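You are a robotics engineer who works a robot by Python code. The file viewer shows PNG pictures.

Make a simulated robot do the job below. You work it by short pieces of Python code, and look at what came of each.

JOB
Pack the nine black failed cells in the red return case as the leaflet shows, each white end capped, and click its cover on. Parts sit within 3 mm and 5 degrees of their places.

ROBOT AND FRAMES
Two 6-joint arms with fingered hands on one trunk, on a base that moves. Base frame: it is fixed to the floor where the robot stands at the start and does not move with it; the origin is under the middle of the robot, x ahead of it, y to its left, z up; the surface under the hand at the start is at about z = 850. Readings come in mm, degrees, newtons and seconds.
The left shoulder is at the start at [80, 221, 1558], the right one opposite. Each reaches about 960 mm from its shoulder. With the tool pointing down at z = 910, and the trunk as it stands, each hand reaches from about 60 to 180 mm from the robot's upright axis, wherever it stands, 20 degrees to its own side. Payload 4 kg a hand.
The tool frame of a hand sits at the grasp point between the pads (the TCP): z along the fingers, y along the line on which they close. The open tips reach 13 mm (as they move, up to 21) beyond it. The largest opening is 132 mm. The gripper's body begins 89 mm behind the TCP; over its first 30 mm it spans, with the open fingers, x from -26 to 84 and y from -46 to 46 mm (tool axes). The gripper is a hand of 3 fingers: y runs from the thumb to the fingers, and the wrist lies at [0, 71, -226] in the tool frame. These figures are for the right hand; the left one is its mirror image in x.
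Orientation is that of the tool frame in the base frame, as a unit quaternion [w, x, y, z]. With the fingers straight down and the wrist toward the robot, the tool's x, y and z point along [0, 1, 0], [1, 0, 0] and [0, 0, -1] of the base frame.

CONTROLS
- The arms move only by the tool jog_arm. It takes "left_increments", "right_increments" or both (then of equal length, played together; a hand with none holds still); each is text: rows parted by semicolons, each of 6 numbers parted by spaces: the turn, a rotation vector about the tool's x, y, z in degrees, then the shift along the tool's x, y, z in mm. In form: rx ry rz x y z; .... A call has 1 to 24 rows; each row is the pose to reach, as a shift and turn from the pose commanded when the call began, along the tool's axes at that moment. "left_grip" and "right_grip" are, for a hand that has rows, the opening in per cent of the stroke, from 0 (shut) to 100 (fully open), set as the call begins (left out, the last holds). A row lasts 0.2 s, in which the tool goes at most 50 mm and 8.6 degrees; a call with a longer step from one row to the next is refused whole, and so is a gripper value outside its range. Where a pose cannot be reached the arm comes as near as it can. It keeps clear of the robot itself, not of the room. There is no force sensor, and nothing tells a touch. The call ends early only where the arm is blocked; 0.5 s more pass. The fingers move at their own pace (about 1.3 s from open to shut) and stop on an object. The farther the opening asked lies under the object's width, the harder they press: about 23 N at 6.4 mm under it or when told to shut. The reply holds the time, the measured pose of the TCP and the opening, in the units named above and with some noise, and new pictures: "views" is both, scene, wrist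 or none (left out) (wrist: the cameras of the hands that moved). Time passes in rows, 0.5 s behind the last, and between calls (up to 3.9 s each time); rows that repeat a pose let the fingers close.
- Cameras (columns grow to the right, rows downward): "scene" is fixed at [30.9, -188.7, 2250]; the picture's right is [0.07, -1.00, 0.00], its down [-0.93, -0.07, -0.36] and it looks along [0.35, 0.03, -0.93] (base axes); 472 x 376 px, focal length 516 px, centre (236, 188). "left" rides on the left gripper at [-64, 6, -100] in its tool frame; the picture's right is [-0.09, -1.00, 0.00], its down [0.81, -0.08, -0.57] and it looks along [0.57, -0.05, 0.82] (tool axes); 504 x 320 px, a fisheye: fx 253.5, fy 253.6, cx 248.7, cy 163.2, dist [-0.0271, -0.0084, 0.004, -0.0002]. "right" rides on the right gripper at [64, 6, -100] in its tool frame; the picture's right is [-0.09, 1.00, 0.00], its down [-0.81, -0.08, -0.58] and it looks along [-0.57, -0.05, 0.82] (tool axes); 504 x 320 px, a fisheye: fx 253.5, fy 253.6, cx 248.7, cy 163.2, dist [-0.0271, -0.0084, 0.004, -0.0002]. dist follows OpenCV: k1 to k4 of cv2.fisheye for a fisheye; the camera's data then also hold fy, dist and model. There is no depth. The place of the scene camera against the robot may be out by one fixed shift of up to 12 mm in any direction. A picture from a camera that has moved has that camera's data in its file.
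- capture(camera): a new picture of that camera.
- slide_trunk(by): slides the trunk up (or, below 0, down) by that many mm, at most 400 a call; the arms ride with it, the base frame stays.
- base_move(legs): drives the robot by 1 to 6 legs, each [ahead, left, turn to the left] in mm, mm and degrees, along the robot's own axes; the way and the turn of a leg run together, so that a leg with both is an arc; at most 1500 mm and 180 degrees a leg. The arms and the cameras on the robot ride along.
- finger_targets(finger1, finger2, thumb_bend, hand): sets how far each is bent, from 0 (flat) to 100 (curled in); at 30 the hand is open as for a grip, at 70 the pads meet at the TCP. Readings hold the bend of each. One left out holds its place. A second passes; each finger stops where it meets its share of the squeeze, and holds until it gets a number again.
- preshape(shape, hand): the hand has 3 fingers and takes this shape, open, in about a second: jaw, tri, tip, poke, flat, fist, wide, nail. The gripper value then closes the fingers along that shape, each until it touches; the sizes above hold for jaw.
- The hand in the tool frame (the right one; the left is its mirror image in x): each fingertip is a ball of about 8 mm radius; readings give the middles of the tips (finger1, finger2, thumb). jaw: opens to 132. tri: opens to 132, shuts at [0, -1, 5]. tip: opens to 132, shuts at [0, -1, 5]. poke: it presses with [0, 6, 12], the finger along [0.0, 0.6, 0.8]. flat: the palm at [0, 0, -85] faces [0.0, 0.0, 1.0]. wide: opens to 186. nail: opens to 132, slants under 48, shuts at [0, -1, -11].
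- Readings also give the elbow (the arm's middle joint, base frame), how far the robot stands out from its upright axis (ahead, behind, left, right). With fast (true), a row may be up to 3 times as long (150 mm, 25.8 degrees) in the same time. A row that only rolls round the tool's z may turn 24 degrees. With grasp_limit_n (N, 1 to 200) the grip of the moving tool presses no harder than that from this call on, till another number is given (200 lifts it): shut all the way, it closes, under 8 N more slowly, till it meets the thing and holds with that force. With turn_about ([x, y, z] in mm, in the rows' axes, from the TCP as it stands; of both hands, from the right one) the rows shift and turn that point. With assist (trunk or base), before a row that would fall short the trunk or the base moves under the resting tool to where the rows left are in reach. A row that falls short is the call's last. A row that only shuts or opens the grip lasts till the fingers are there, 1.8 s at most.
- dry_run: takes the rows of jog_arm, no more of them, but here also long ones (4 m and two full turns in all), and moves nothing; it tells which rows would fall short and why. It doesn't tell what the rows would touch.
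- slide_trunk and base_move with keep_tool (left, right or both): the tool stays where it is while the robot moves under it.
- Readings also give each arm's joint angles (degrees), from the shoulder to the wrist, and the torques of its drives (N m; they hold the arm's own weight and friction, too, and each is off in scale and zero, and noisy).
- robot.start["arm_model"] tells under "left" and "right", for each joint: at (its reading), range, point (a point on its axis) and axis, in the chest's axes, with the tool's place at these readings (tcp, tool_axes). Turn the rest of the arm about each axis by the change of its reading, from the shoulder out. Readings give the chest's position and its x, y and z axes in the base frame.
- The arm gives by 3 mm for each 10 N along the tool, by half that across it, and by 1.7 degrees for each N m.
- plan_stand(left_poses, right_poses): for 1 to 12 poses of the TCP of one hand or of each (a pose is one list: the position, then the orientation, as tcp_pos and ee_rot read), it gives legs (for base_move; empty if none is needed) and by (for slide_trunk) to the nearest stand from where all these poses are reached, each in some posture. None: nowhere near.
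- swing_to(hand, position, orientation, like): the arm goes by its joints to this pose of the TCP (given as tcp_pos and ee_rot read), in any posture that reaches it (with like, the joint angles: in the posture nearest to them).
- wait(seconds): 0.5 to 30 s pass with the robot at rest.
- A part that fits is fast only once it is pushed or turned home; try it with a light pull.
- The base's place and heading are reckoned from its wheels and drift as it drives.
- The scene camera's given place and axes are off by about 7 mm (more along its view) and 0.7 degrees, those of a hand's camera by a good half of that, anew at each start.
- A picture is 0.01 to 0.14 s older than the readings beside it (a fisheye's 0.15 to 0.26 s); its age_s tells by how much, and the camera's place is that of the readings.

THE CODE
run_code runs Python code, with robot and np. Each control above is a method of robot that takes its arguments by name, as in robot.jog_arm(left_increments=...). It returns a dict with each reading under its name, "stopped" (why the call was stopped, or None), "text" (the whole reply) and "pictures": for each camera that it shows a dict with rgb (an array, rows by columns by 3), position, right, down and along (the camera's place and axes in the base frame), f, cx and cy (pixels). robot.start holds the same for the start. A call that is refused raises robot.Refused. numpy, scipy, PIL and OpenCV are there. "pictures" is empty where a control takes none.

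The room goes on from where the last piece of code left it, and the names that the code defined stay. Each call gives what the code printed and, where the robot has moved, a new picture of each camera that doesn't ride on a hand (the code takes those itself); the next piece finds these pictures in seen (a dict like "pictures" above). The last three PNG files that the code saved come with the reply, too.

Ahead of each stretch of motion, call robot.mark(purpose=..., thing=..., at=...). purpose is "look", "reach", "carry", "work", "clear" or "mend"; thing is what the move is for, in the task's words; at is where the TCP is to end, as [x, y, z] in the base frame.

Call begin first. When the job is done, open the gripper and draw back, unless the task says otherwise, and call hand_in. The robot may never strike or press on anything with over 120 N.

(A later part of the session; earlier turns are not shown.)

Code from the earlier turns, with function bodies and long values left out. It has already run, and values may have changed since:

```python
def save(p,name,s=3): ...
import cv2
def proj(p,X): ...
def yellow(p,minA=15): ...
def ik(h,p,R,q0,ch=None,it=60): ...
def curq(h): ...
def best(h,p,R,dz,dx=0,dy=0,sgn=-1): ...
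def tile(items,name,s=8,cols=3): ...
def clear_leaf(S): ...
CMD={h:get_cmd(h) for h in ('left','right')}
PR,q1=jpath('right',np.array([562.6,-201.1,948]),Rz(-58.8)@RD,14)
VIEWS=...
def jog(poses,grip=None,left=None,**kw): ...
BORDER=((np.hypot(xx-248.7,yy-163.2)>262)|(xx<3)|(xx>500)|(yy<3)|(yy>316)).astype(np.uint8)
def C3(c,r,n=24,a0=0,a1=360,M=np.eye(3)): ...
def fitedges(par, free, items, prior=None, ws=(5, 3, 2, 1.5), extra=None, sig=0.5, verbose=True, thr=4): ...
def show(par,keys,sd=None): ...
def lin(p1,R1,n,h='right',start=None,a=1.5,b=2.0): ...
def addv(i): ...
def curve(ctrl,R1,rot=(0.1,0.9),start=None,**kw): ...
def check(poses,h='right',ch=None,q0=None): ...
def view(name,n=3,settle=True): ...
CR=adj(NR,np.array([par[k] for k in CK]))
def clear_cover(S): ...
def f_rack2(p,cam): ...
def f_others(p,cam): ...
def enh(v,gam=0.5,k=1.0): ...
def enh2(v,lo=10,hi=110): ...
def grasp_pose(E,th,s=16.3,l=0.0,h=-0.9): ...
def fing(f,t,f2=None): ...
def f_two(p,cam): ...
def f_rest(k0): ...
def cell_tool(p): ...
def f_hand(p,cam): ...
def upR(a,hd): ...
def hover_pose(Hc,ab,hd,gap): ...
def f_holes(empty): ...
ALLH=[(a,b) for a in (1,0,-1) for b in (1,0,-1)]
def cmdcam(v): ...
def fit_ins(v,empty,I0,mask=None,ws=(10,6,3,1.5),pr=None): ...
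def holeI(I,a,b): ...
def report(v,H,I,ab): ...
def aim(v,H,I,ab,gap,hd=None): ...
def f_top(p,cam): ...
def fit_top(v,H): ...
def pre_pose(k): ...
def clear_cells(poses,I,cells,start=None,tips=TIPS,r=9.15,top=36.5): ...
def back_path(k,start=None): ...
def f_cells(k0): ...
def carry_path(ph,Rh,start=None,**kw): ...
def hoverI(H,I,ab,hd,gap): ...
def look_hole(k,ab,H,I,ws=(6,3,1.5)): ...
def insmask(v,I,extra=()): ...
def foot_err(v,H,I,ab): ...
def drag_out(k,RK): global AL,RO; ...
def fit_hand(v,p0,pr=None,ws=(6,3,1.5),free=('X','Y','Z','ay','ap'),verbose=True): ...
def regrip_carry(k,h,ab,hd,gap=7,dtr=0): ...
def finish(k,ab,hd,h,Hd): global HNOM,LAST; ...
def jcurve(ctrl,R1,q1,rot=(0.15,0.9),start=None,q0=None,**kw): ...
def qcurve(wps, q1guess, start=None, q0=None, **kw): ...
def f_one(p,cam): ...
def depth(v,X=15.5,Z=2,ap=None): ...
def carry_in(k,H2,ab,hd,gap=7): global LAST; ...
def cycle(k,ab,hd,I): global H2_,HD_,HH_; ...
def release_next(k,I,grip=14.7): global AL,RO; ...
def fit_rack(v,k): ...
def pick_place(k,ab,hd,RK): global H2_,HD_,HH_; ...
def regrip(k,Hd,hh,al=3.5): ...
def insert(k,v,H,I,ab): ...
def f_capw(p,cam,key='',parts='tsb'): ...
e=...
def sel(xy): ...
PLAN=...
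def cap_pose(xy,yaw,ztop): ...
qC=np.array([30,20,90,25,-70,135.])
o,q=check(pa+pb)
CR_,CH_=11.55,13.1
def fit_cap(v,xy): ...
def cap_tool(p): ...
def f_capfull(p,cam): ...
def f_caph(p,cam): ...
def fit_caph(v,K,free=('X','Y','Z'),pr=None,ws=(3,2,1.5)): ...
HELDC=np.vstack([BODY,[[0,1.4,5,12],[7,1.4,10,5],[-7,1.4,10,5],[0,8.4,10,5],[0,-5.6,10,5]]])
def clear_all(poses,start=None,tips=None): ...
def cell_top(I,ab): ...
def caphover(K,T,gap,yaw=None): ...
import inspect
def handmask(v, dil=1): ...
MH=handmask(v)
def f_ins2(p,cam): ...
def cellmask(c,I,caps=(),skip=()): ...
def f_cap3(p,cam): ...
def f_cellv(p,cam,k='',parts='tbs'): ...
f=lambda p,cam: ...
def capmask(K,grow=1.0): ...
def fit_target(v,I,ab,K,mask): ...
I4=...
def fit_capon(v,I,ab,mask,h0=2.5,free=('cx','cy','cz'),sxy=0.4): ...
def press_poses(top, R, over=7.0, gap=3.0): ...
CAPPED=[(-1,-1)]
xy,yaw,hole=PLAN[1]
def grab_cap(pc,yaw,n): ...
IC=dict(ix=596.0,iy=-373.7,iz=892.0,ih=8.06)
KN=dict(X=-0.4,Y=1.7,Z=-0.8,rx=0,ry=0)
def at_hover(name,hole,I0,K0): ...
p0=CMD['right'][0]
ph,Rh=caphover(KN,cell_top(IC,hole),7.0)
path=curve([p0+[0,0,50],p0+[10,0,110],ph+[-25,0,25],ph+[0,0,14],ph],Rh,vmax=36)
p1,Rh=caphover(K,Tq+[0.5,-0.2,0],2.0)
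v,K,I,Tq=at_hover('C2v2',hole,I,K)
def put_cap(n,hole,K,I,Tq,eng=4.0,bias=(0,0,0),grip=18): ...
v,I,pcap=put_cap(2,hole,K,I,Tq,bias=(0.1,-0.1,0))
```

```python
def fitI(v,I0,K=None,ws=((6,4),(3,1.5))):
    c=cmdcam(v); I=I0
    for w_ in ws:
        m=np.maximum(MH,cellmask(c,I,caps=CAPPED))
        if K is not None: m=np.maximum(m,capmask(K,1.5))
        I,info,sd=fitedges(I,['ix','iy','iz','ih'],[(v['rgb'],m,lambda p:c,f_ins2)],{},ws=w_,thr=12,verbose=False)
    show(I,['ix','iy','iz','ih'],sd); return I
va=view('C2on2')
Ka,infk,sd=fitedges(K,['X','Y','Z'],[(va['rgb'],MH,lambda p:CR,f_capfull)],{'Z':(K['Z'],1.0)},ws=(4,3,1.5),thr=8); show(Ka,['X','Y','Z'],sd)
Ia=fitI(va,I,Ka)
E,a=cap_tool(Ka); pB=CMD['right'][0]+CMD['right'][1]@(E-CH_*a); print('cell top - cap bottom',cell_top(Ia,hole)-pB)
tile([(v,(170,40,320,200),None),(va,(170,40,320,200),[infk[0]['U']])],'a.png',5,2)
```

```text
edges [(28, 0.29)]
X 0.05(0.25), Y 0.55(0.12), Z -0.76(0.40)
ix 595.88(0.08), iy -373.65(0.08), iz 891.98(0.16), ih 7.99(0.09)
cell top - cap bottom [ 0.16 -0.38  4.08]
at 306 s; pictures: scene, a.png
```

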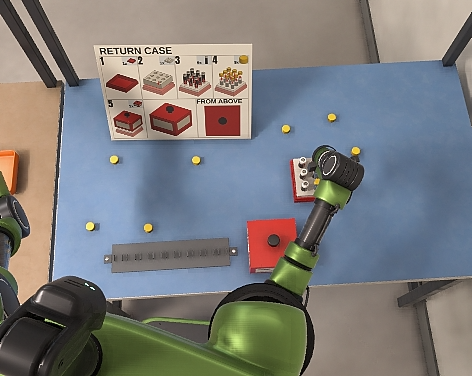

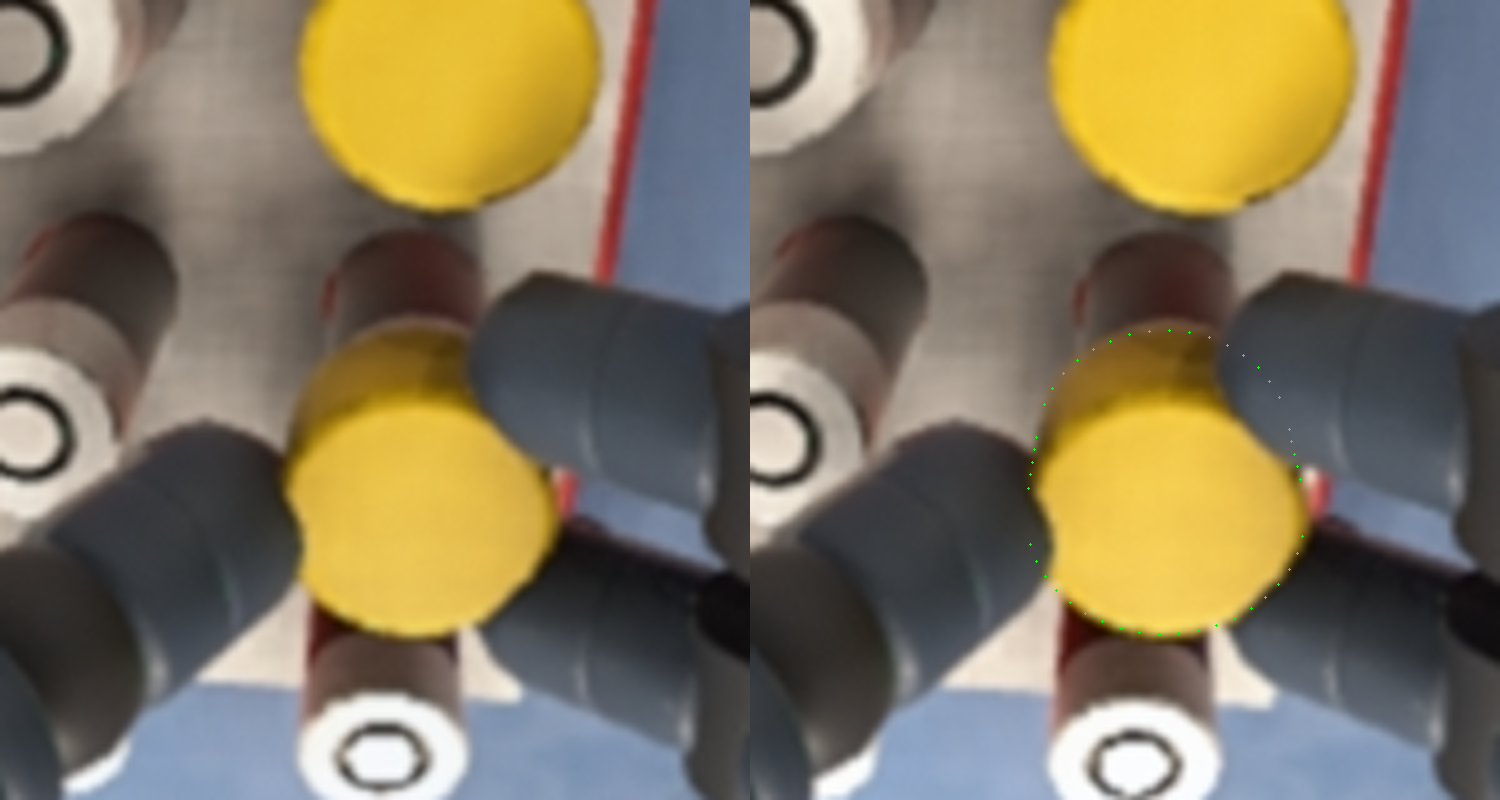

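```python
def release_cap(n,hole,I,grip=18):
    jog([CMD['right']],grip=grip)
    vb=view('C%drel'%n); Ib=fitI(vb,I,KN,ws=((4,3,1.5),))
    pcap,inf=fit_capon(vb,Ib,hole,BORDER,h0=4.0)
    d=np.array([pcap['cx'],pcap['cy'],pcap['cz']])-cell_top(Ib,hole)
    ok=np.abs(d[:2]).max()<1.2 and 0.5<d[2]<5.3 and inf[0]['ok'].sum()>30
    tile([(vb,(170,40,320,200),[inf[0]['U']])],'a.png',5,2)
    return vb,Ib,pcap,ok
def press_cap(n,hole,I,pcap):
    p0,Rh=CMD['right']; T=cell_top(I,hole)
    pc_=np.array([pcap['cx'],pcap['cy'],T[2]])-Rh@np.array([0,-3.5,0])
    pa=pc_+[0,0,4.1+13+2.5]; pb=pc_+[0,0,7.0]
    robot.mark(purpose='work',thing='yellow cap %d'%n,at=[float(x) for x in pb])
    jog(curve([p0+[0,0,9],np.r_[p0[:2],pa[2]],pa],Rh,vmax=6,a=1,b=1.5))
    jog(lin(pb,Rh,5,a=1.5,b=1.5),grip=0)
    vp=view('C%dpress'%n); print(vp['tips'].tolist())
    if hole not in CAPPED: CAPPED.append(hole)
    Ip=fitI(vp,dict(I,iz=I['iz']-5.5),KN,ws=((8,5),(3,1.5)))
    hgt=CMD['right'][0][2]-cell_top(Ip,hole)[2]
    print('TCP over cell top %.1f (home: 12.9), arm gives %.1f'%(hgt,I['iz']-Ip['iz']))
    tile([(vp,(70,0,430,240),None)],'b.png',3,1)
    return vp,hgt
v,I,pcap,ok=release_cap(2,hole,Ia)
if ok: vp,hgt=press_cap(2,hole,I,pcap)
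```

```text
t 307.3 tcp [ 563.7 -376.7  936.6] meas-cmd [ 3.03  1.35 -0.35] [-0.12  0.23  0.14] w 24.0 q [ 23.4  11.9  97.7  25.8 -78.7 140.3] chest 1444.2
ix 595.93(0.08), iy -373.64(0.08), iz 891.82(0.16), ih 8.01(0.09)
(-1, 0) cap offset [-0.34 -0.71  4.16] sd [0.07 0.16 0.29] n 46 med 0.18 r 11.55 h 13.10
t 308.9 tcp [ 558.  -379.6  947.1] meas-cmd [ 1.3   0.83 -1.02] [-0.03  0.16  0.14] w 24.5 q [ 23.8  12.   99.6  25.9 -80.6 140.8] chest 1444.1
t 310.4 tcp [ 559.4 -380.7  940.7] meas-cmd [ 2.7  -0.27  5.18] [-0.11 -0.35  0.23] w 6.9 q [ 24.   11.6  98.4  26.2 -79.1 139.8] chest 1442.9
[[11.3, 7.2, 5.9], [-11.6, 9.1, 4.8], [0.4, -13.9, 2.9]]
ix 594.99(0.08), iy -373.13(0.06), iz 886.59(0.20), ih 7.94(0.09)
TCP over cell top 12.2 (home: 12.9), arm gives 5.2
at 311 s; pictures: scene, a.png, b.png
```

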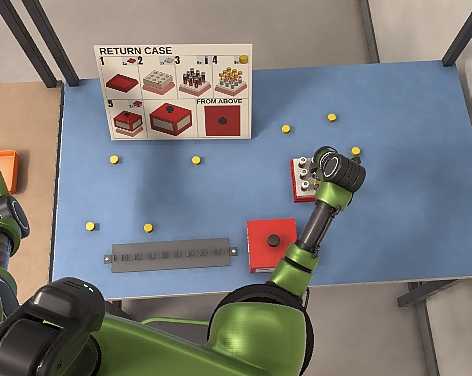

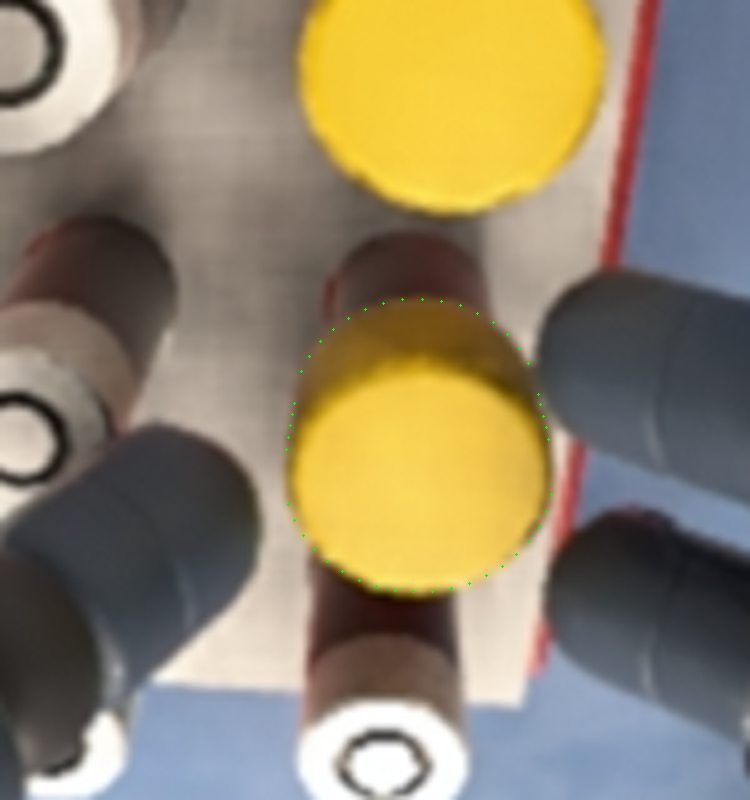

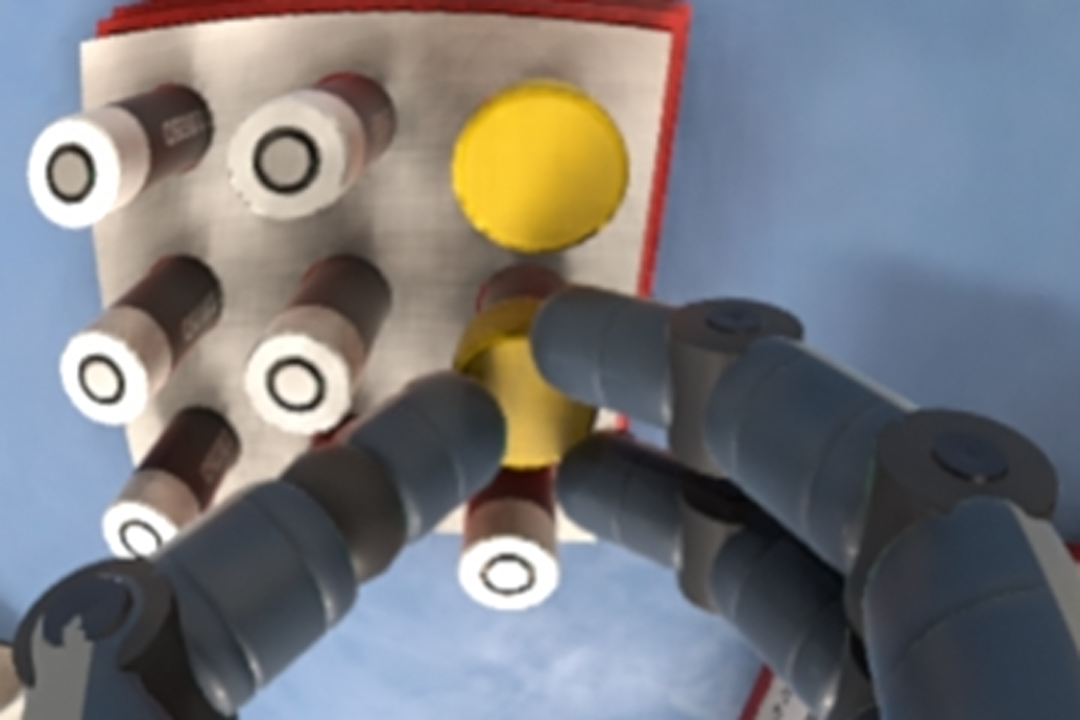

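```python
Ip=fitI(vp,dict(I,iz=I['iz']-5.5),KN,ws=((8,5),(3,1.5)))
def darkmask(v,grow=2):
    im=v['rgb']; m=((im[...,2]>=im[...,0]-3)&(im.max(2)<135)&(im[...,2]-im[...,0]<45)).astype(np.uint8)
    m=cv2.morphologyEx(m,cv2.MORPH_OPEN,np.ones((5,5),np.uint8))
    return np.maximum(BORDER,cv2.dilate(m,np.ones((2*grow+1,)*2,np.uint8)))
p_,inf=fit_capon(vp,Ip,hole,darkmask(vp),h0=2.5,sxy=0.7)
p1_,inf1=fit_capon(vp,Ip,(-1,-1),BORDER,h0=2.5,sxy=0.7)
tile([(vp,(195,15,300,170),[inf[0]['U'],inf[0]['E'][inf[0]['ok']],inf1[0]['U']])],'a.png',8,1)
```

```text
ix 594.99(0.08), iy -373.13(0.06), iz 886.59(0.20), ih 7.94(0.09)
(-1, 0) cap offset [ 0.22 -0.48  2.37] sd [0.1  0.34 0.54] n 24 med 0.25 r 11.55 h 13.10
(-1, -1) cap offset [0.46 0.02 2.68] sd [0.07 0.1  0.38] n 42 med 0.25 r 11.55 h 13.10
at 311 s; pictures: a.png
```

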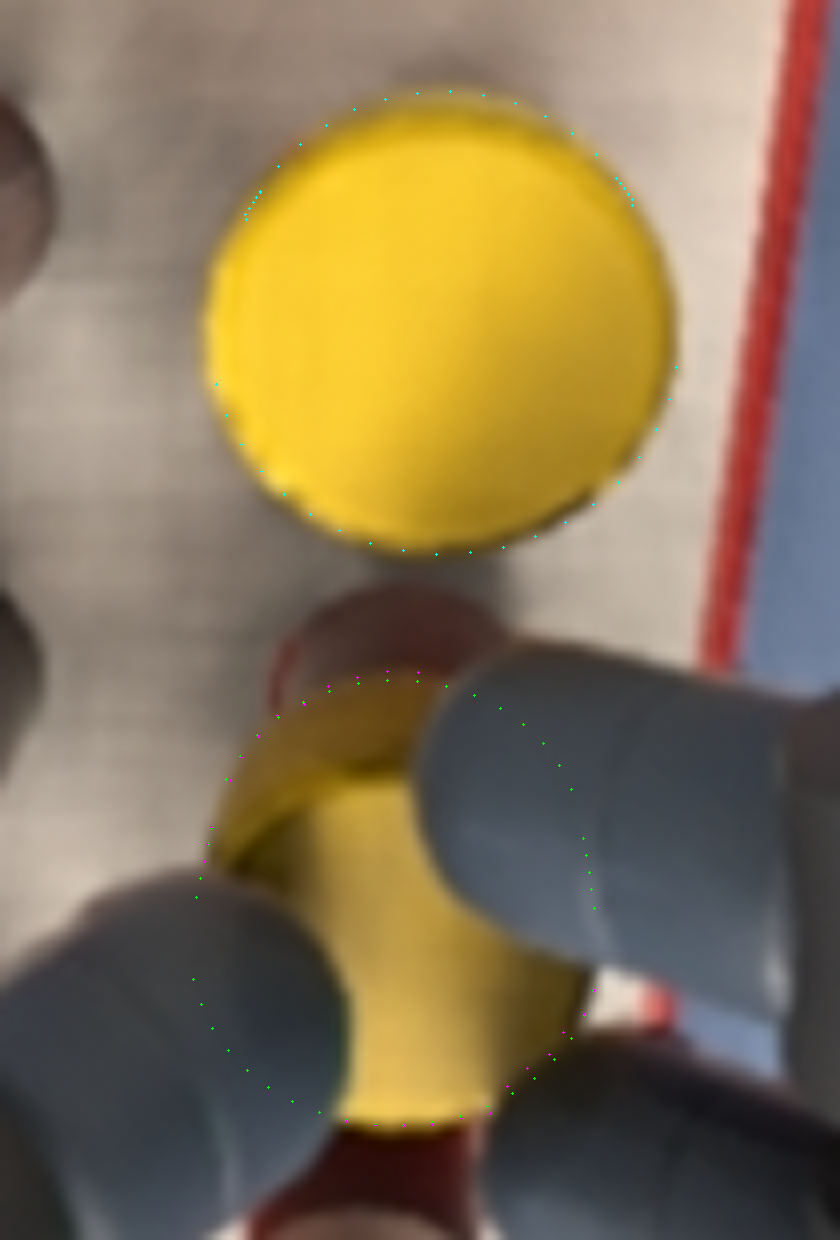

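```python
CAPTOP=2.2
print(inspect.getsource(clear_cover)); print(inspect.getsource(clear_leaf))
p0,Rh=CMD['right']
xy,yaw,hole=PLAN[2]
pg,Rg=cap_pose(xy,yaw,866.5); pp_=pg+[0,0,26]
p1=p0+[0,0,20]
print(best('right',pp_,Rg) if 'best' in globals() else '')
q1,e=ik('right',pp_,Rg,curq('right')); print(q1,e)
path=jcurve([p1+[0,10,45],[545,-150,1010],pp_+[25,-40,110],pp_+[0,0,45],pp_],Rg,q1,start=(p1,Rh),vmax=46)
o,qe=check(path); print(o.round(0).T,qe, clear_all(path,start=(p1,Rh)).round(1))
```

```text
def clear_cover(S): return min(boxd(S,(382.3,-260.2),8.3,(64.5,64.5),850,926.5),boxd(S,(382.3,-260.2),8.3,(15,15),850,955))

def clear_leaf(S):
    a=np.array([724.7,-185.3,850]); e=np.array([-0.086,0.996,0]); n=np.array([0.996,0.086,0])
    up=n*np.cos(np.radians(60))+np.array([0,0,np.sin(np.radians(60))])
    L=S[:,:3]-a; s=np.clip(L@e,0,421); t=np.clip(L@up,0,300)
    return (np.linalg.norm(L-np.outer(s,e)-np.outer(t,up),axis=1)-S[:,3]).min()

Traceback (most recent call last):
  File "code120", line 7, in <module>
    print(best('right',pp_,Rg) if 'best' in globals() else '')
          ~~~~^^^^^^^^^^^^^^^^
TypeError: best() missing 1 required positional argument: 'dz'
at 311 s; pictures: none, as the robot has not moved
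```

```python
q1,e=ik('right',pp_,Rg,curq('right')); print(q1,e)
path=jcurve([p1+[0,10,45],[545,-150,1010],pp_+[25,-40,110],pp_+[0,0,45],pp_],Rg,q1,start=(p1,Rh),vmax=46)
o,qe=check(path); print(o.round(0).T,qe, clear_all(path,start=(p1,Rh)).round(1))
```

```text
[-38.18   2.42 101.91  18.24 -68.54 152.02] 4.206386831332128e-05
[[ 556.  554.  547.  539.  529.  519.  507.  494.  481.  467.  452.  437.  423.  418.  417.]
 [-374. -345. -302. -259. -216. -175. -134.  -94.  -56.  -19.   16.   49.   78.   87.   88.]
 [ 965.  979.  988.  993.  995.  995.  994.  991.  985.  978.  967.  952.  926.  902.  893.]
 [  29.   25.   21.   18.   16.   14.   13.   13.   13.   14.   15.   17.   19.   20.   20.]
 [   0.    0.    0.    0.    0.    0.    0.    0.    0.    0.    0.    0.    0.    0.    0.]
 [  93.   86.   85.   86.   85.   82.   87.   98.  117.  142.  162.  163.  166.  166.  164.]
 [ 244.  232.  218.  211.  213.  221.  229.  237.  244.  252.  258.  264.  259.  251.  246.]
 [ 103.  117.  126.  131.  133.  133.  132.  129.  123.  116.  105.   90.   64.   40.   31.]] [-38.18   2.42 101.91  18.24 -68.54 152.02] [15.2 25.6 41.  55.7 84.7 99.  99.  99.  99.  99.  99.  99.  99.  99.  99. ]
at 311 s; pictures: none, as the robot has not moved
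```

```python
def go_cap(n,p1,path,pg,xy):
    robot.mark(purpose='clear',thing='yellow cap %d'%(n-1),at=[float(x) for x in p1])
    jog(lin(p1,CMD['right'][1],2,a=1,b=1))
    robot.mark(purpose='reach',thing='yellow cap %d'%n,at=[float(x) for x in pg])
    jog(path,grip=21)
    v=view('C%d'%n)
    pc,inf=fit_cap(v,xy)
    save(v,'a.png',2)
    tile([(v,(205,60,305,170),[inf[0]['U']])],'b.png',7,1)
    return v,pc
v,pc=go_cap(3,p1,path,pg,xy)
```

```text
t 312.3 tcp [ 557.2 -380.9  955.2] meas-cmd [ 0.5  -0.47 -0.32] [0.07 0.09 0.3 ] w 5.6 q [ 24.   12.1 100.7  26.  -81.7 141.2] chest 1444.0
t 315.9 tcp [417.2  88.4 891.5] meas-cmd [-0.02  0.59 -1.3 ] [-0.09  0.14 -0.18] w 27.9 q [-38.7   1.9 102.8  17.7 -68.6 152.7] chest 1442.1
edges [(46, 0.14)]
cx 413.55(0.17), cy 86.99(0.11), cz 866.94(0.39)
vs expected [-3.09  0.44] prior z 867.0
at 316 s; pictures: scene, a.png, b.png
```

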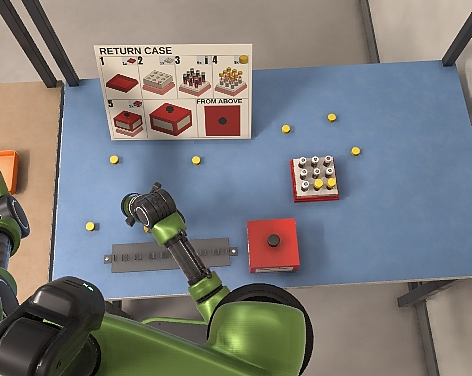

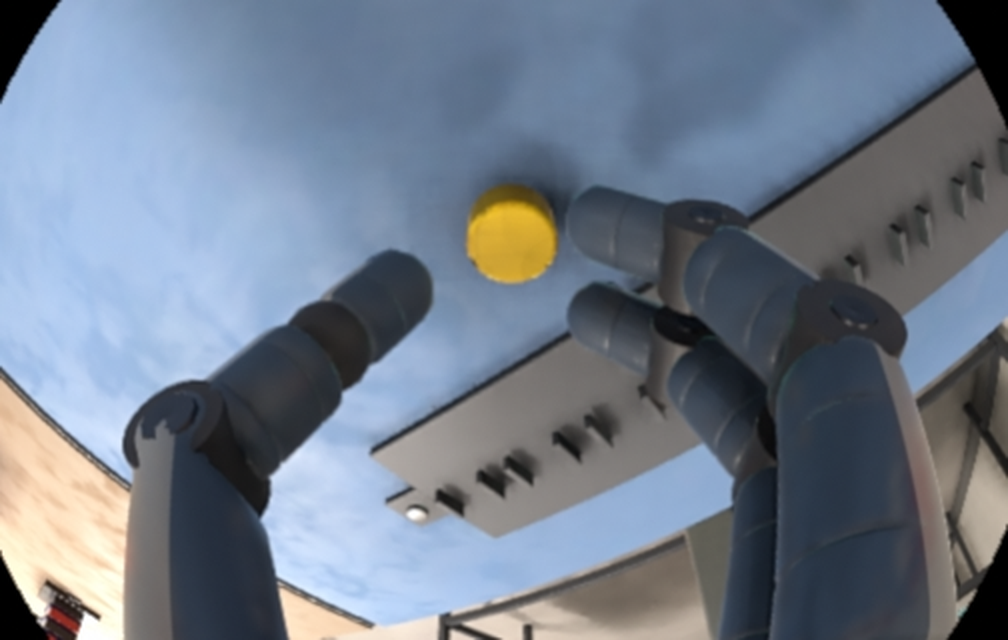

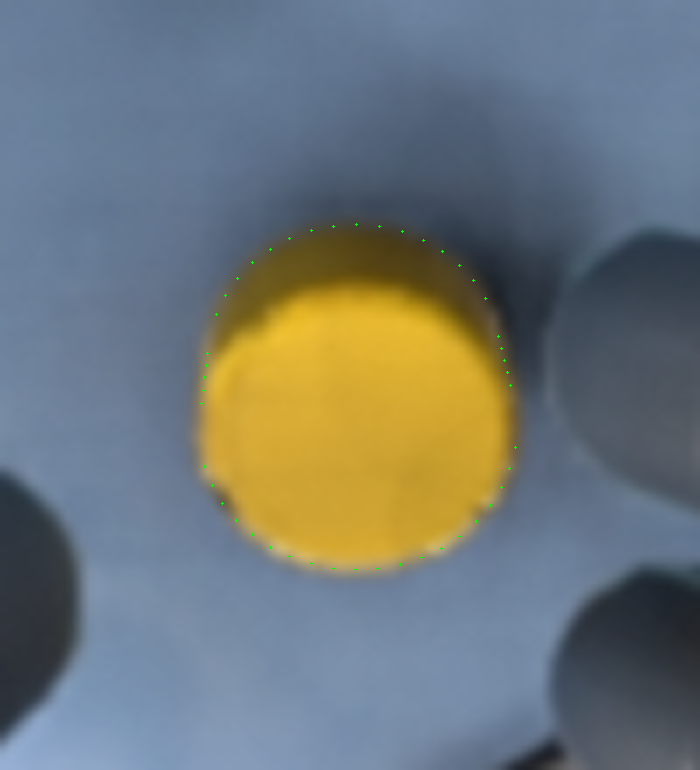

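```python
v,K=grab_cap(pc,yaw,3)
p0=CMD['right'][0]
KN=dict(X=-0.1,Y=1.3,Z=-0.8,rx=0,ry=0)
ph,Rh=caphover(KN,cell_top(IC,hole),6.0)
path=jcurve([p0+[0,0,55],p0+[25,-30,150],[540,-130,1000],ph+[-5,25,45],ph+[0,0,22],ph],Rh,qC,vmax=44,b=3.5)
o,qe=check(path); print(o.round(0).T,qe, clear_all(path,tips=HELDC).round(1))
```

```text
t 317.6 tcp [414.3  88.5 866.6] meas-cmd [ 0.16  0.24 -0.64] [-0.09  0.14 -0.18] w 27.9 q [-39.    1.2  99.3  18.1 -64.6 151.6] chest 1442.1
t 319.0 tcp [414.6  88.6 866.8] meas-cmd [ 0.46  0.34 -0.44] [-0.09  0.14 -0.18] w 15.2 q [-39.    1.2  99.3  18.1 -64.5 151.6] chest 1442.0
[[ 11.2  14.3   5.8]
 [-12.   14.8   5.9]
 [ -0.4 -16.    3.2]] 15.2
edges [(29, 0.19)]
X 0.19(0.20), Y 0.92(0.10), Z 0.15(0.35)
[[ 414.  419.  432.  448.  463.  477.  491.  503.  515.  526.  535.  543.  551.  555.  557.  557.]
 [  88.   80.   57.   26.   -8.  -44.  -81. -118. -155. -192. -229. -267. -304. -330. -342. -343.]
 [ 877.  907.  938.  958.  972.  980.  986.  989.  990.  989.  986.  982.  975.  965.  953.  947.]
 [  20.   20.   21.   22.   22.   22.   23.   23.   24.   24.   24.   24.   24.   25.   27.   27.]
 [   0.    0.    0.    0.    0.    0.    0.    0.    0.    0.    0.    0.    0.    0.    0.    0.]
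 [ 159.  165.  163.  160.  147.  122.  102.   90.   79.   80.   82.   82.   77.   75.   72.   70.]
 [ 241.  252.  258.  259.  254.  247.  240.  232.  224.  215.  207.  205.  210.  217.  218.  216.]
 [  15.   45.   76.   96.  110.  118.  124.  127.  128.  127.  124.  120.  113.  103.   91.   85.]] [ 19.45  10.19 101.63  23.49 -79.17 144.96] [99.  99.  99.  99.  99.  99.  99.  99.  99.  99.  96.1 64.4 38.3 20.4  8.1  2.4]
at 319 s; pictures: scene, b.png
```

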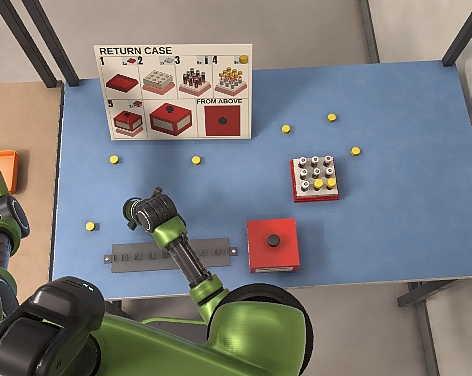

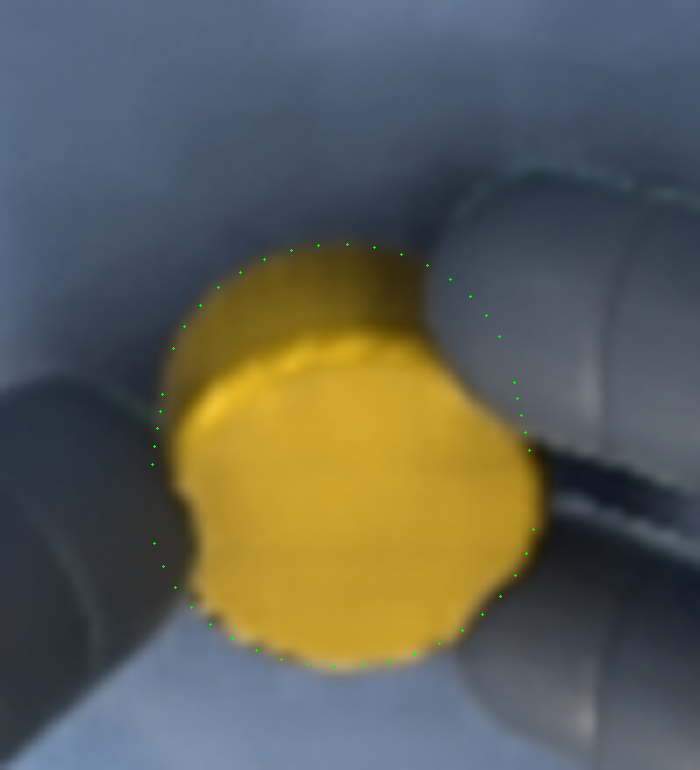

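```python
def carry_cap(n,hole,path,K0):
    robot.mark(purpose='carry',thing='yellow cap %d'%n,at=[float(x) for x in path[-1][0]-[0,0,10]])
    jog(path)
    v,K,I,Tq=at_hover('C%dv'%n,hole,IC,K0)
    m=np.maximum(MH,capmask(K,1.5))
    for ab in CAPPED:
        try: fit_capon(v,I,ab,m)
        except Exception as e: print(ab,'not seen')
    return v,K,I,Tq
v,K,I,Tq=carry_cap(3,hole,path,dict(KN,Z=-0.2))
```

```text
t 322.7 tcp [ 558.5 -342.7  946.4] meas-cmd [ 1.82  0.17 -0.6 ] [0.2  0.28 0.07] w 15.3 q [ 19.5  10.  101.8  23.7 -79.3 145. ] chest 1443.4
[[12.2, 16.3, 5.1], [-12.3, 11.5, 4.5], [-0.4, -15.3, 3.5]] 15.3
edges [(11, 0.35)]
X 0.79(0.24), Y -0.65(0.18), Z -0.13(0.45)
edges [(29, 0.08)]
ix 595.13(0.07), iy -373.31(0.24), iz 893.03(0.19), ih 8.15(0.21)
edges [(15, 0.28)]
x 555.41(0.22), y -343.10(0.10), z 929.73
cell offset from hole [ 0.92 -0.25]
cell top - cap bottom [-2.12  0.32 -4.3 ]
(-1, -1) not seen
(-1, 0) cap offset [-0.06 -0.5   1.98] sd [0.08 0.09 0.4 ] n 40 med 0.19 r 11.55 h 13.10
at 323 s; pictures: scene, a.png
```

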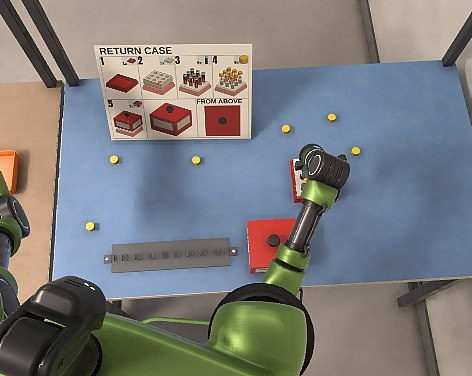

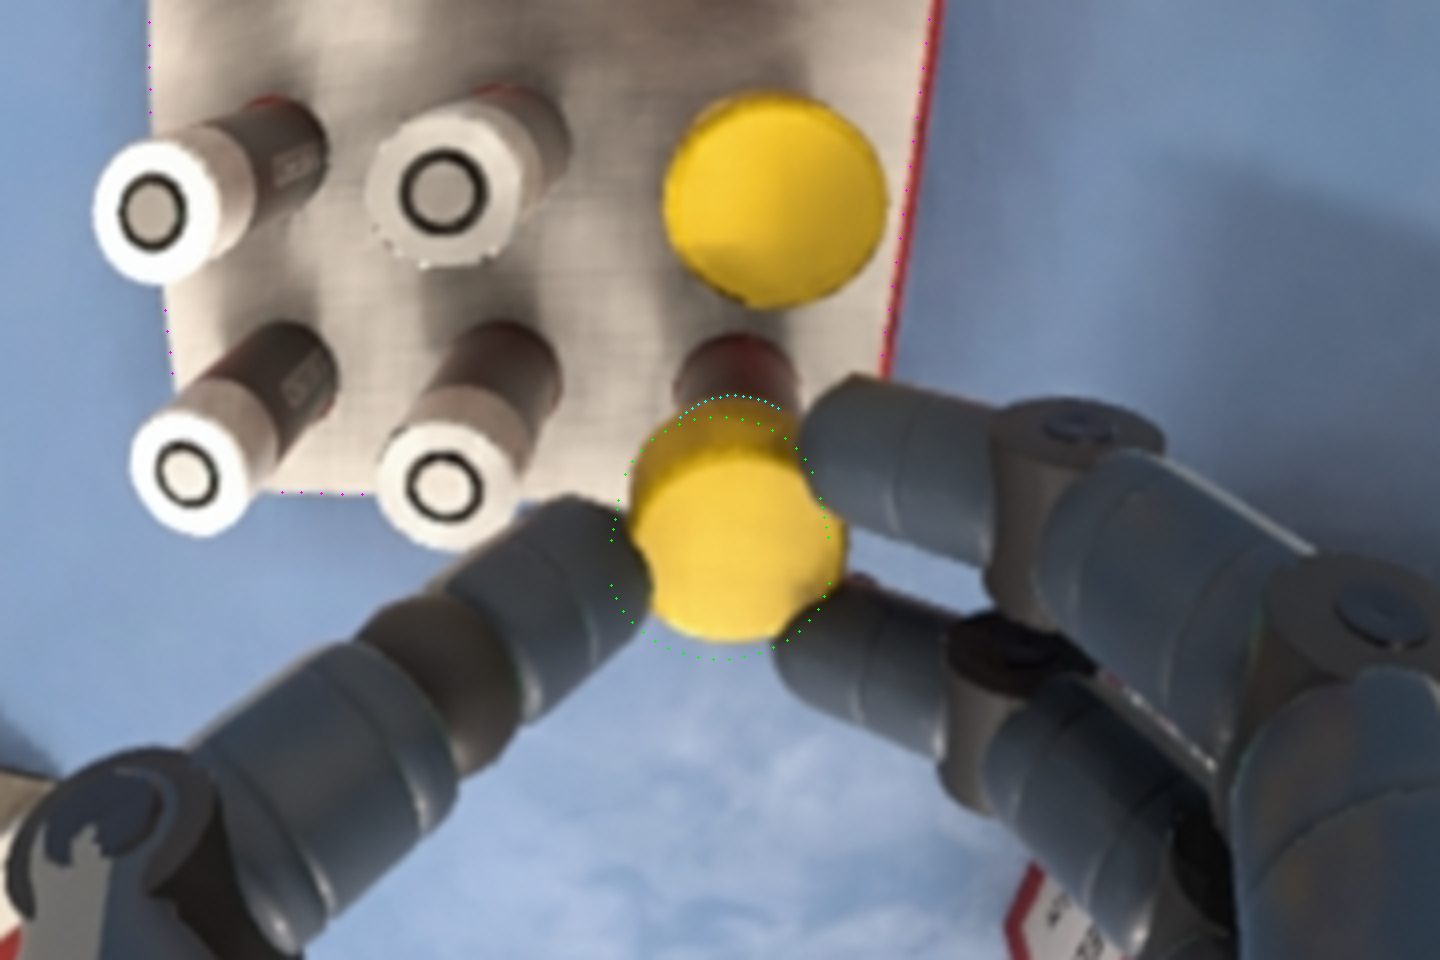

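```python
def fit_held(v,Z0=-0.3,sZ=0.5,verbose=True):
    # start from the yellow blob between the tips
    u0=proj(CR,[0,1.3,5])[0]
    cen=min(yellow(v,400),key=lambda y:np.hypot(*(y[0]-u0)))[0]
    best_=None
    for X in np.arange(-4,4.1,2):
      for Y in (0,1.5,3):
        K,inf,sd=fitedges(dict(X=X,Y=Y,Z=Z0,rx=0,ry=0),['X','Y','Z'],[(v['rgb'],np.maximum(darkmask(v,1),0),lambda p:CR,f_capfull)],{'Z':(Z0,sZ)},ws=(3,1.5),thr=8,verbose=False)
        r=np.abs(inf[0]['r'][inf[0]['ok']]); sc=(r<0.5).sum()
        if best_ is None or sc>best_[0]: best_=(sc,K,inf,sd)
    sc,K,inf,sd=best_
    if verbose: print('score',sc,end=' '); show(K,['X','Y','Z'],sd)
    return K,inf
K,infk=fit_held(v)
K4,inf4,sd=fitedges(K,['X','Y','Z','rx','ry'],[(v['rgb'],darkmask(v,1),lambda p:CR,f_capfull)],{'Z':(K['Z'],1)},ws=(2,1.5),thr=8); show(K4,['X','Y','Z','rx','ry'],sd)
tile([(v,(200,60,310,180),[infk[0]['U'],inf4[0]['U']]),(dict(rgb=v['rgb']*(1-0.7*darkmask(v,1)[...,None])),(200,60,310,180),None)],'a.png',7,2)
```

```text
score 26 X 2.99(0.18), Y 1.09(0.10), Z -0.16(0.32)
edges [(33, 0.18)]
X 3.48(1.06), Y 1.29(0.20), Z -0.25(0.73), rx 1.64(1.39), ry -3.07(4.70)
at 323 s; pictures: a.png
```

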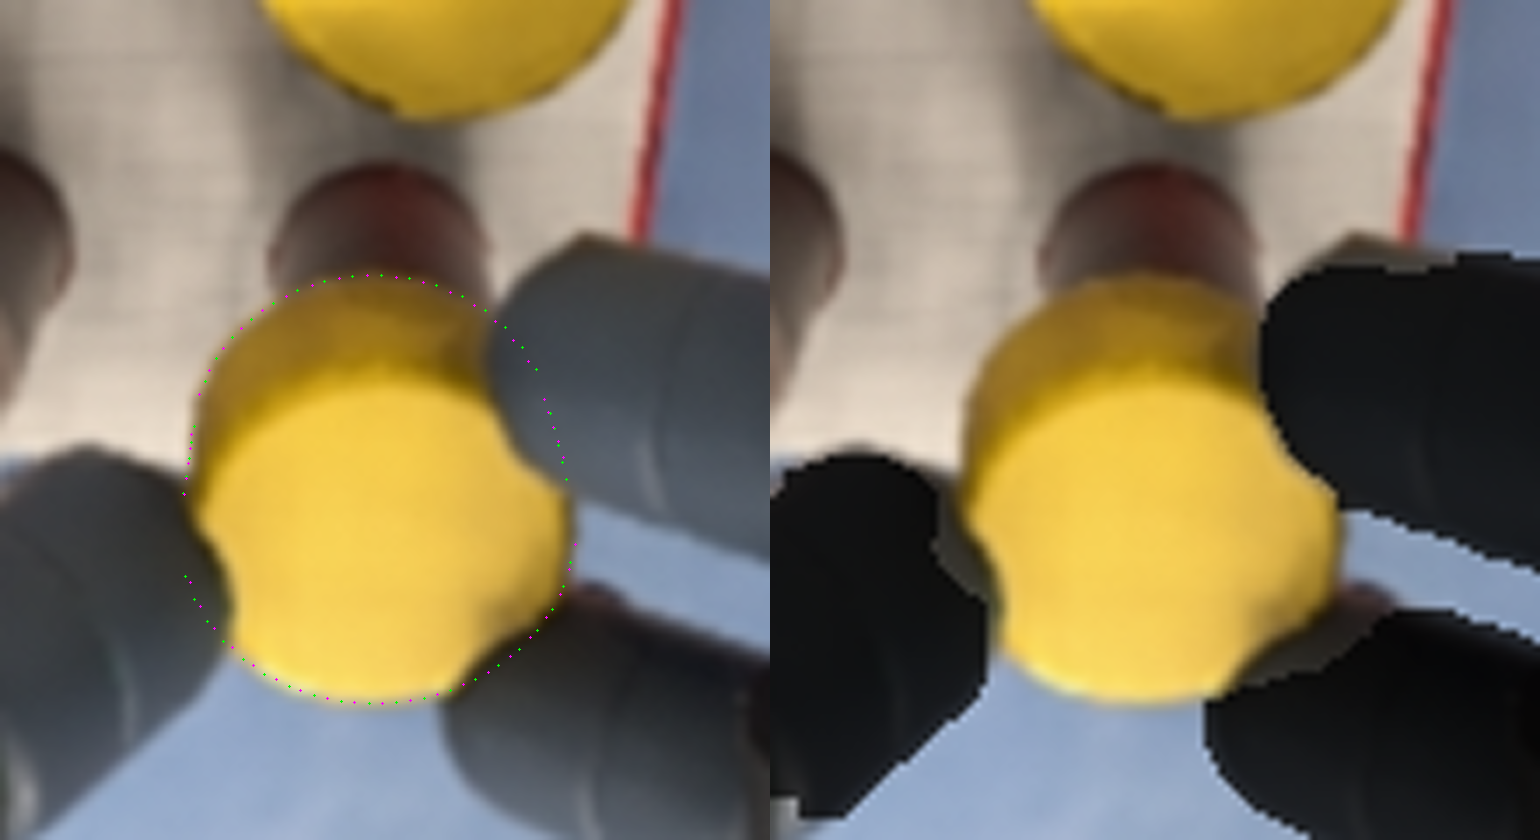

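```python
OFF={ab:np.zeros(2) for ab in ALLH}
OFF.update({(1,-1):np.array([.09,.04]),(0,-1):np.array([-.68,.26]),(-1,1):np.array([-.09,-.12]),(0,1):np.array([.25,.13])})
def cell_offsets(v,I,mask,skip=()):
    c=cmdcam(v); out={}
    for ab in ALLH:
        if ab in CAPPED or ab in skip: continue
        T=cell_top(I,ab); U=proj(c,C3(T,9,24)[0]); ui=np.round(U).astype(int)
        if (ui<2).any() or (ui[:,0]>500).any() or (ui[:,1]>316).any() or mask[ui[:,1],ui[:,0]].mean()>0.3: continue
        p=dict(x=T[0],y=T[1],z=T[2],r=8.92)
        p,inf,sd=fitedges(p,['x','y'],[(v['rgb'],mask,lambda p:c,lambda p,cam:[C3([p['x'],p['y'],p['z']],p['r'],40),C3([p['x'],p['y'],p['z']],5.0,30)])],{},ws=(3,1.5),thr=8,verbose=False)
        out[ab]=(np.array([p['x'],p['y']])-T[:2]).round(2)
    return out
byname={w['name']:w for w in VIEWS}
for nm,I0 in [('C1rel2',I4),('C2v2',IC),('C2rel',IC)]:
    w=byname[nm]; Iw=fitI(w,I0,KN); print(nm,cell_offsets(w,Iw,np.maximum(np.maximum(MH,darkmask(w)),capmask(KN,1.5))))
Iw=fitI(v,I,K); print(cell_offsets(v,Iw,np.maximum(MH,capmask(K,1.5))))
```

```text
ix 596.05(0.09), iy -373.76(0.08), iz 891.70(0.18), ih 8.08(0.08)
C1rel2 {(1, -1): array([0.22, 0.09]), (0, 1): array([0.36, 0.26]), (-1, 1): array([-0.  ,  0.07])}
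ix 595.60(0.08), iy -372.85(0.08), iz 891.85(0.17), ih 8.02(0.10)
C2v2 {(1, 0): array([-0.06,  0.44]), (1, -1): array([0.1 , 0.12]), (0, 0): array([-0.43,  0.06]), (0, -1): array([-0.46,  0.29]), (-1, 1): array([-0.28,  0.02])}
ix 595.93(0.08), iy -373.64(0.08), iz 891.82(0.16), ih 8.01(0.09)
C2rel {(1, 0): array([-0.02,  0.48]), (1, -1): array([0.18, 0.09]), (0, 0): array([-0.26,  0.12]), (0, -1): array([-0.55,  0.29]), (-1, 1): array([-0.26,  0.09])}
ix 595.13(0.07), iy -373.31(0.24), iz 893.03(0.19), ih 8.15(0.21)
{(1, 1): array([-0.31, -0.38]), (1, 0): array([-0.18,  0.79]), (0, 1): array([0.03, 0.51]), (0, 0): array([-0.5 ,  0.23])}
at 323 s; pictures: none, as the robot has not moved
```

```python
OFF.update({(1,-1):np.array([.15,.1]),(0,-1):np.array([-.55,.29]),(-1,1):np.array([-.2,.05]),(0,1):np.array([.3,.25]),(1,0):np.array([-.04,.46]),(0,0):np.array([-.35,.1]),(1,1):np.array([-.15,-.6])})
def locate(v,hole,I0,K):
    I=fitI(v,I0,K)
    o=cell_offsets(v,I,np.maximum(np.maximum(MH,darkmask(v)),capmask(K,1.5)),skip=[hole])
    d=np.median([o[k]-OFF[k] for k in o],0) if len(o)>=2 else np.zeros(2)
    T=cell_top(I,hole)+np.r_[OFF[hole]+d,0]
    E,a=cap_tool(K); pB=CMD['right'][0]+CMD['right'][1]@(E-CH_*a)
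    print('tops',{k:(o[k]-OFF[k]).round(2).tolist() for k in o},'-> cell top - cap bottom',T-pB)
    return I,T
I,Tq=locate(v,hole,I,K)
p1,Rh=caphover(K,Tq+[0.4,0,0],2.0)
jog(lin(p1,Rh,2,a=1,b=1))
v=view('C3v2'); print(v['tips'].tolist())
K,infk=fit_held(v,Z0=K['Z'])
I,Tq=locate(v,hole,I,K)
tile([(v,(70,0,430,240),[infk[0]['U']])],'a.png',4,1)
```

```text
ix 595.13(0.07), iy -373.31(0.24), iz 893.03(0.19), ih 8.15(0.21)
tops {(1, 1): [-0.16, 0.22], (1, 0): [-0.14, 0.33], (0, 1): [-0.27, 0.26], (0, 0): [-0.15, 0.13]} -> cell top - cap bottom [-2.43  3.49 -4.33]
t 323.9 tcp [ 555.9 -339.7  942.9] meas-cmd [ 1.25 -0.32 -1.77] [0.13 0.19 0.07] w 15.3 q [ 19.2   9.4 102.3  23.5 -79.  145.1] chest 1443.3
[[12.2, 16.3, 5.1], [-12.3, 11.5, 4.5], [-0.4, -15.3, 3.5]]
score 26 X 2.59(0.17), Y 0.94(0.10), Z 0.35(0.31)
ix 595.91(0.08), iy -373.24(0.19), iz 892.87(0.20), ih 8.14(0.19)
tops {(1, 1): [-0.12, 0.29], (1, 0): [-0.09, 0.35], (0, 1): [-0.22, 0.3], (0, 0): [-0.2, 0.2]} -> cell top - cap bottom [ 0.37 -0.3  -1.65]
at 324 s; pictures: scene, a.png
```

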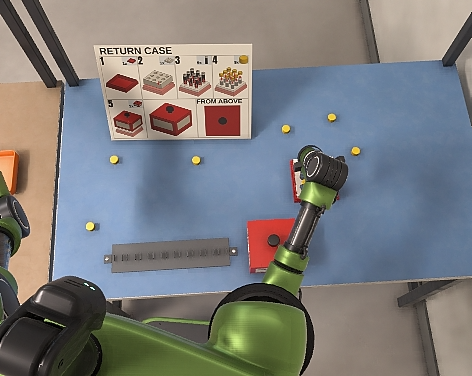

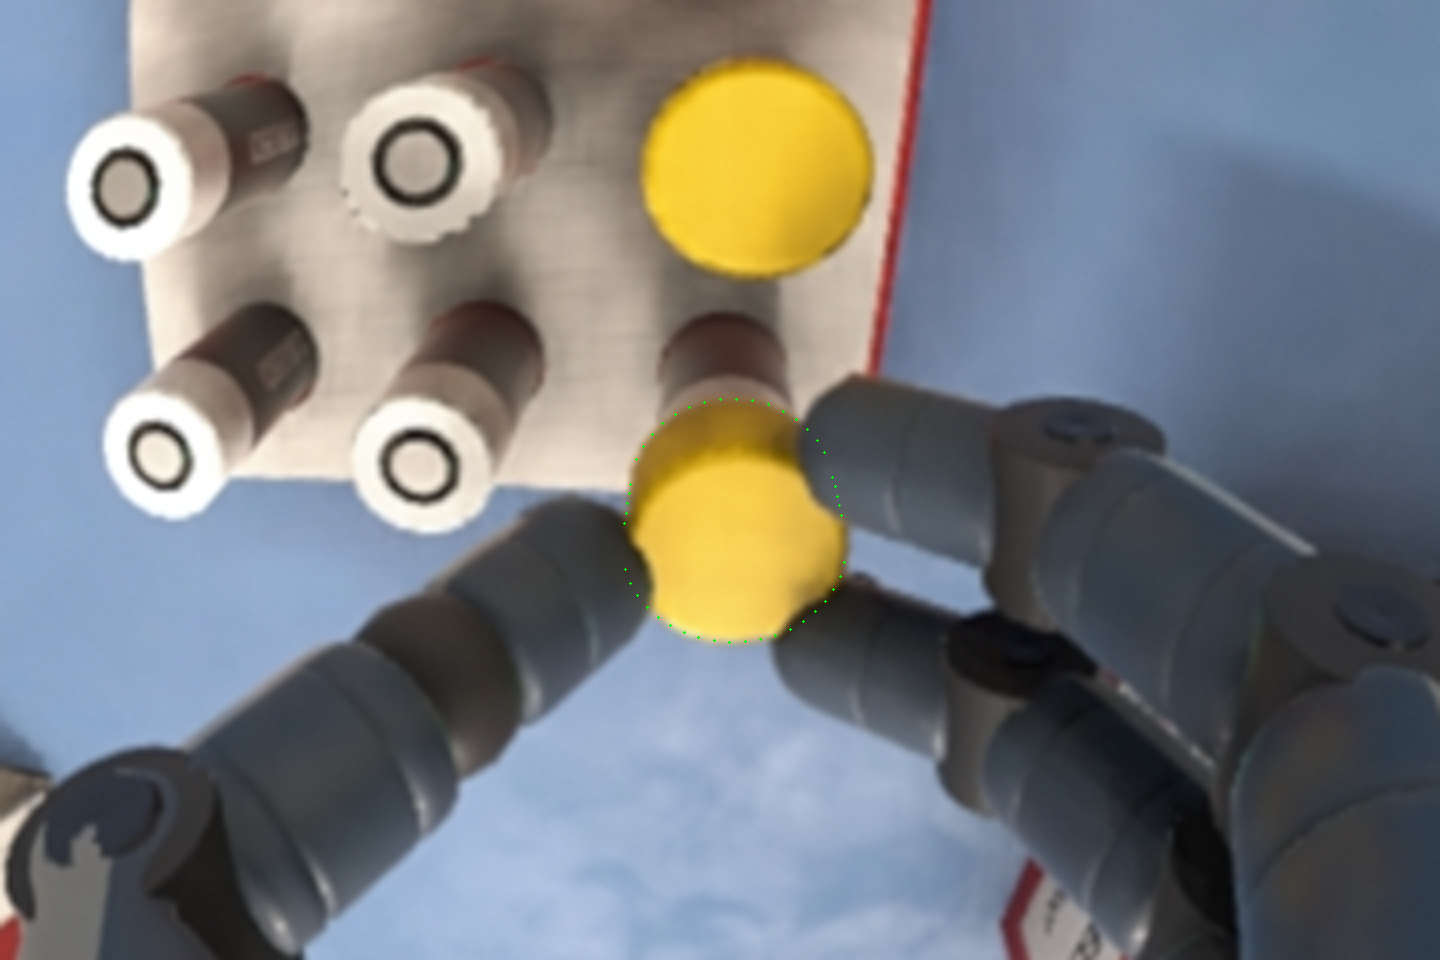

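```python
def slide_cap(n,hole,K,I,Tq,eng=4.0,bias=(0,0,0)):
    p2,Rh=caphover(K,Tq+bias,-eng); p0=CMD['right'][0]
    robot.mark(purpose='carry',thing='yellow cap %d'%n,at=[float(x) for x in p2])
    gap=p0[2]-p2[2]-eng
    pm=np.r_[p2[:2],p0[2]-max(0.5*gap,gap-2.0)]
    jog([(pm,Rh)]+lin(p2,Rh,3,start=(pm,Rh),a=1,b=1.5))
    va=view('C%don'%n)
    Ka,infk=fit_held(va,Z0=K['Z'],sZ=0.8)
    d=np.array([Ka[k]-K[k] for k in 'XYZ']); print('cap moved in hand',d)
    Ia=fitI(va,I,Ka)
    E,a=cap_tool(Ka); pB=CMD['right'][0]+CMD['right'][1]@(E-CH_*a); e=cell_top(Ia,hole)-pB; print('cell top - cap bottom',e)
    tile([(va,(170,40,320,200),[infk[0]['U']])],'c.png',5,2)
    return va,Ia,Ka,(e[2]>eng-1.5 and np.abs(e[:2]).max()<1.5)
def press_cap(n,hole,I,pcap):
    p0,Rh=CMD['right']; T=cell_top(I,hole)
    pc_=np.array([pcap['cx'],pcap['cy'],T[2]])-Rh@np.array([0,-3.0,0])
    pa=pc_+[0,0,21.0]; pb=pc_+[0,0,7.0]
    robot.mark(purpose='work',thing='yellow cap %d'%n,at=[float(x) for x in pb])
    jog(curve([p0+[0,0,9],np.r_[p0[:2],pa[2]],pa],Rh,vmax=6,a=1,b=1.5))
    jog([(pa-[0,0,d],Rh) for d in (0.5,1.5,4.0,8.0,12.0,14.0)],grip=0)
    vp=view('C%dpress'%n); print(vp['tips'].tolist())
    if hole not in CAPPED: CAPPED.append(hole)
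    Ip=fitI(vp,dict(I,iz=I['iz']-5.5),KN,ws=((8,5),(3,1.5)))
    hgt=CMD['right'][0][2]-cell_top(Ip,hole)[2]
    print('TCP over cell top %.1f (home: 12.9), arm gives %.1f'%(hgt,I['iz']-Ip['iz']))
    tile([(vp,(70,0,430,240),None)],'b.png',3,1)
    return vp,hgt
va,Ia,Ka,ok=slide_cap(3,hole,K,I,Tq,bias=(0.1,-0.1,0))
if ok: v,I,pcap,ok=release_cap(3,hole,Ia)
if ok: vp,hgt=press_cap(3,hole,I,pcap)
```

```text
t 325.6 tcp [ 555.6 -339.   937.6] meas-cmd [ 0.48  0.78 -1.42] [0.2  0.28 0.07] w 15.1 q [ 19.2   9.2 101.6  23.6 -78.2 144.8] chest 1443.4
score 21 X 3.08(0.22), Y 0.98(0.10), Z -0.11(0.38)
cap moved in hand [ 0.5   0.04 -0.46]
ix 596.26(0.08), iy -373.98(0.22), iz 892.36(0.19), ih 8.21(0.20)
cell top - cap bottom [ 0.46 -0.55  3.03]
t 327.5 tcp [ 555.6 -338.8  938. ] meas-cmd [ 0.48  0.98 -1.02] [0.13 0.19 0.07] w 24.1 q [ 19.1   9.2 101.6  23.5 -78.2 144.8] chest 1443.4
ix 596.22(0.08), iy -373.96(0.23), iz 892.23(0.19), ih 8.21(0.20)
(-1, 1) cap offset [-0.3   0.12  3.91] sd [0.06 0.15 0.29] n 45 med 0.15 r 11.55 h 13.10
t 329.3 tcp [ 553.7 -343.6  949.6] meas-cmd [ 1.3   0.75 -0.33] [0.13 0.19 0.07] w 23.2 q [ 19.9   9.5 103.2  23.8 -80.2 145. ] chest 1443.4
t 331.8 tcp [ 554.7 -343.7  940.8] meas-cmd [2.3  0.65 4.87] [ 0.    0.   -0.02] w 0.1 q [ 19.8   9.1 101.9  23.9 -78.3 144.2] chest 1443.1
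[[12.3, 2.8, 4.1], [-11.4, 2.3, 4.3], [0.4, -3.6, 1.9]]
ix 595.10(0.07), iy -373.15(0.23), iz 886.15(0.19), ih 8.24(0.20)
TCP over cell top 13.1 (home: 12.9), arm gives 6.1
at 332 s; pictures: scene, c.png, a.png, b.png
```

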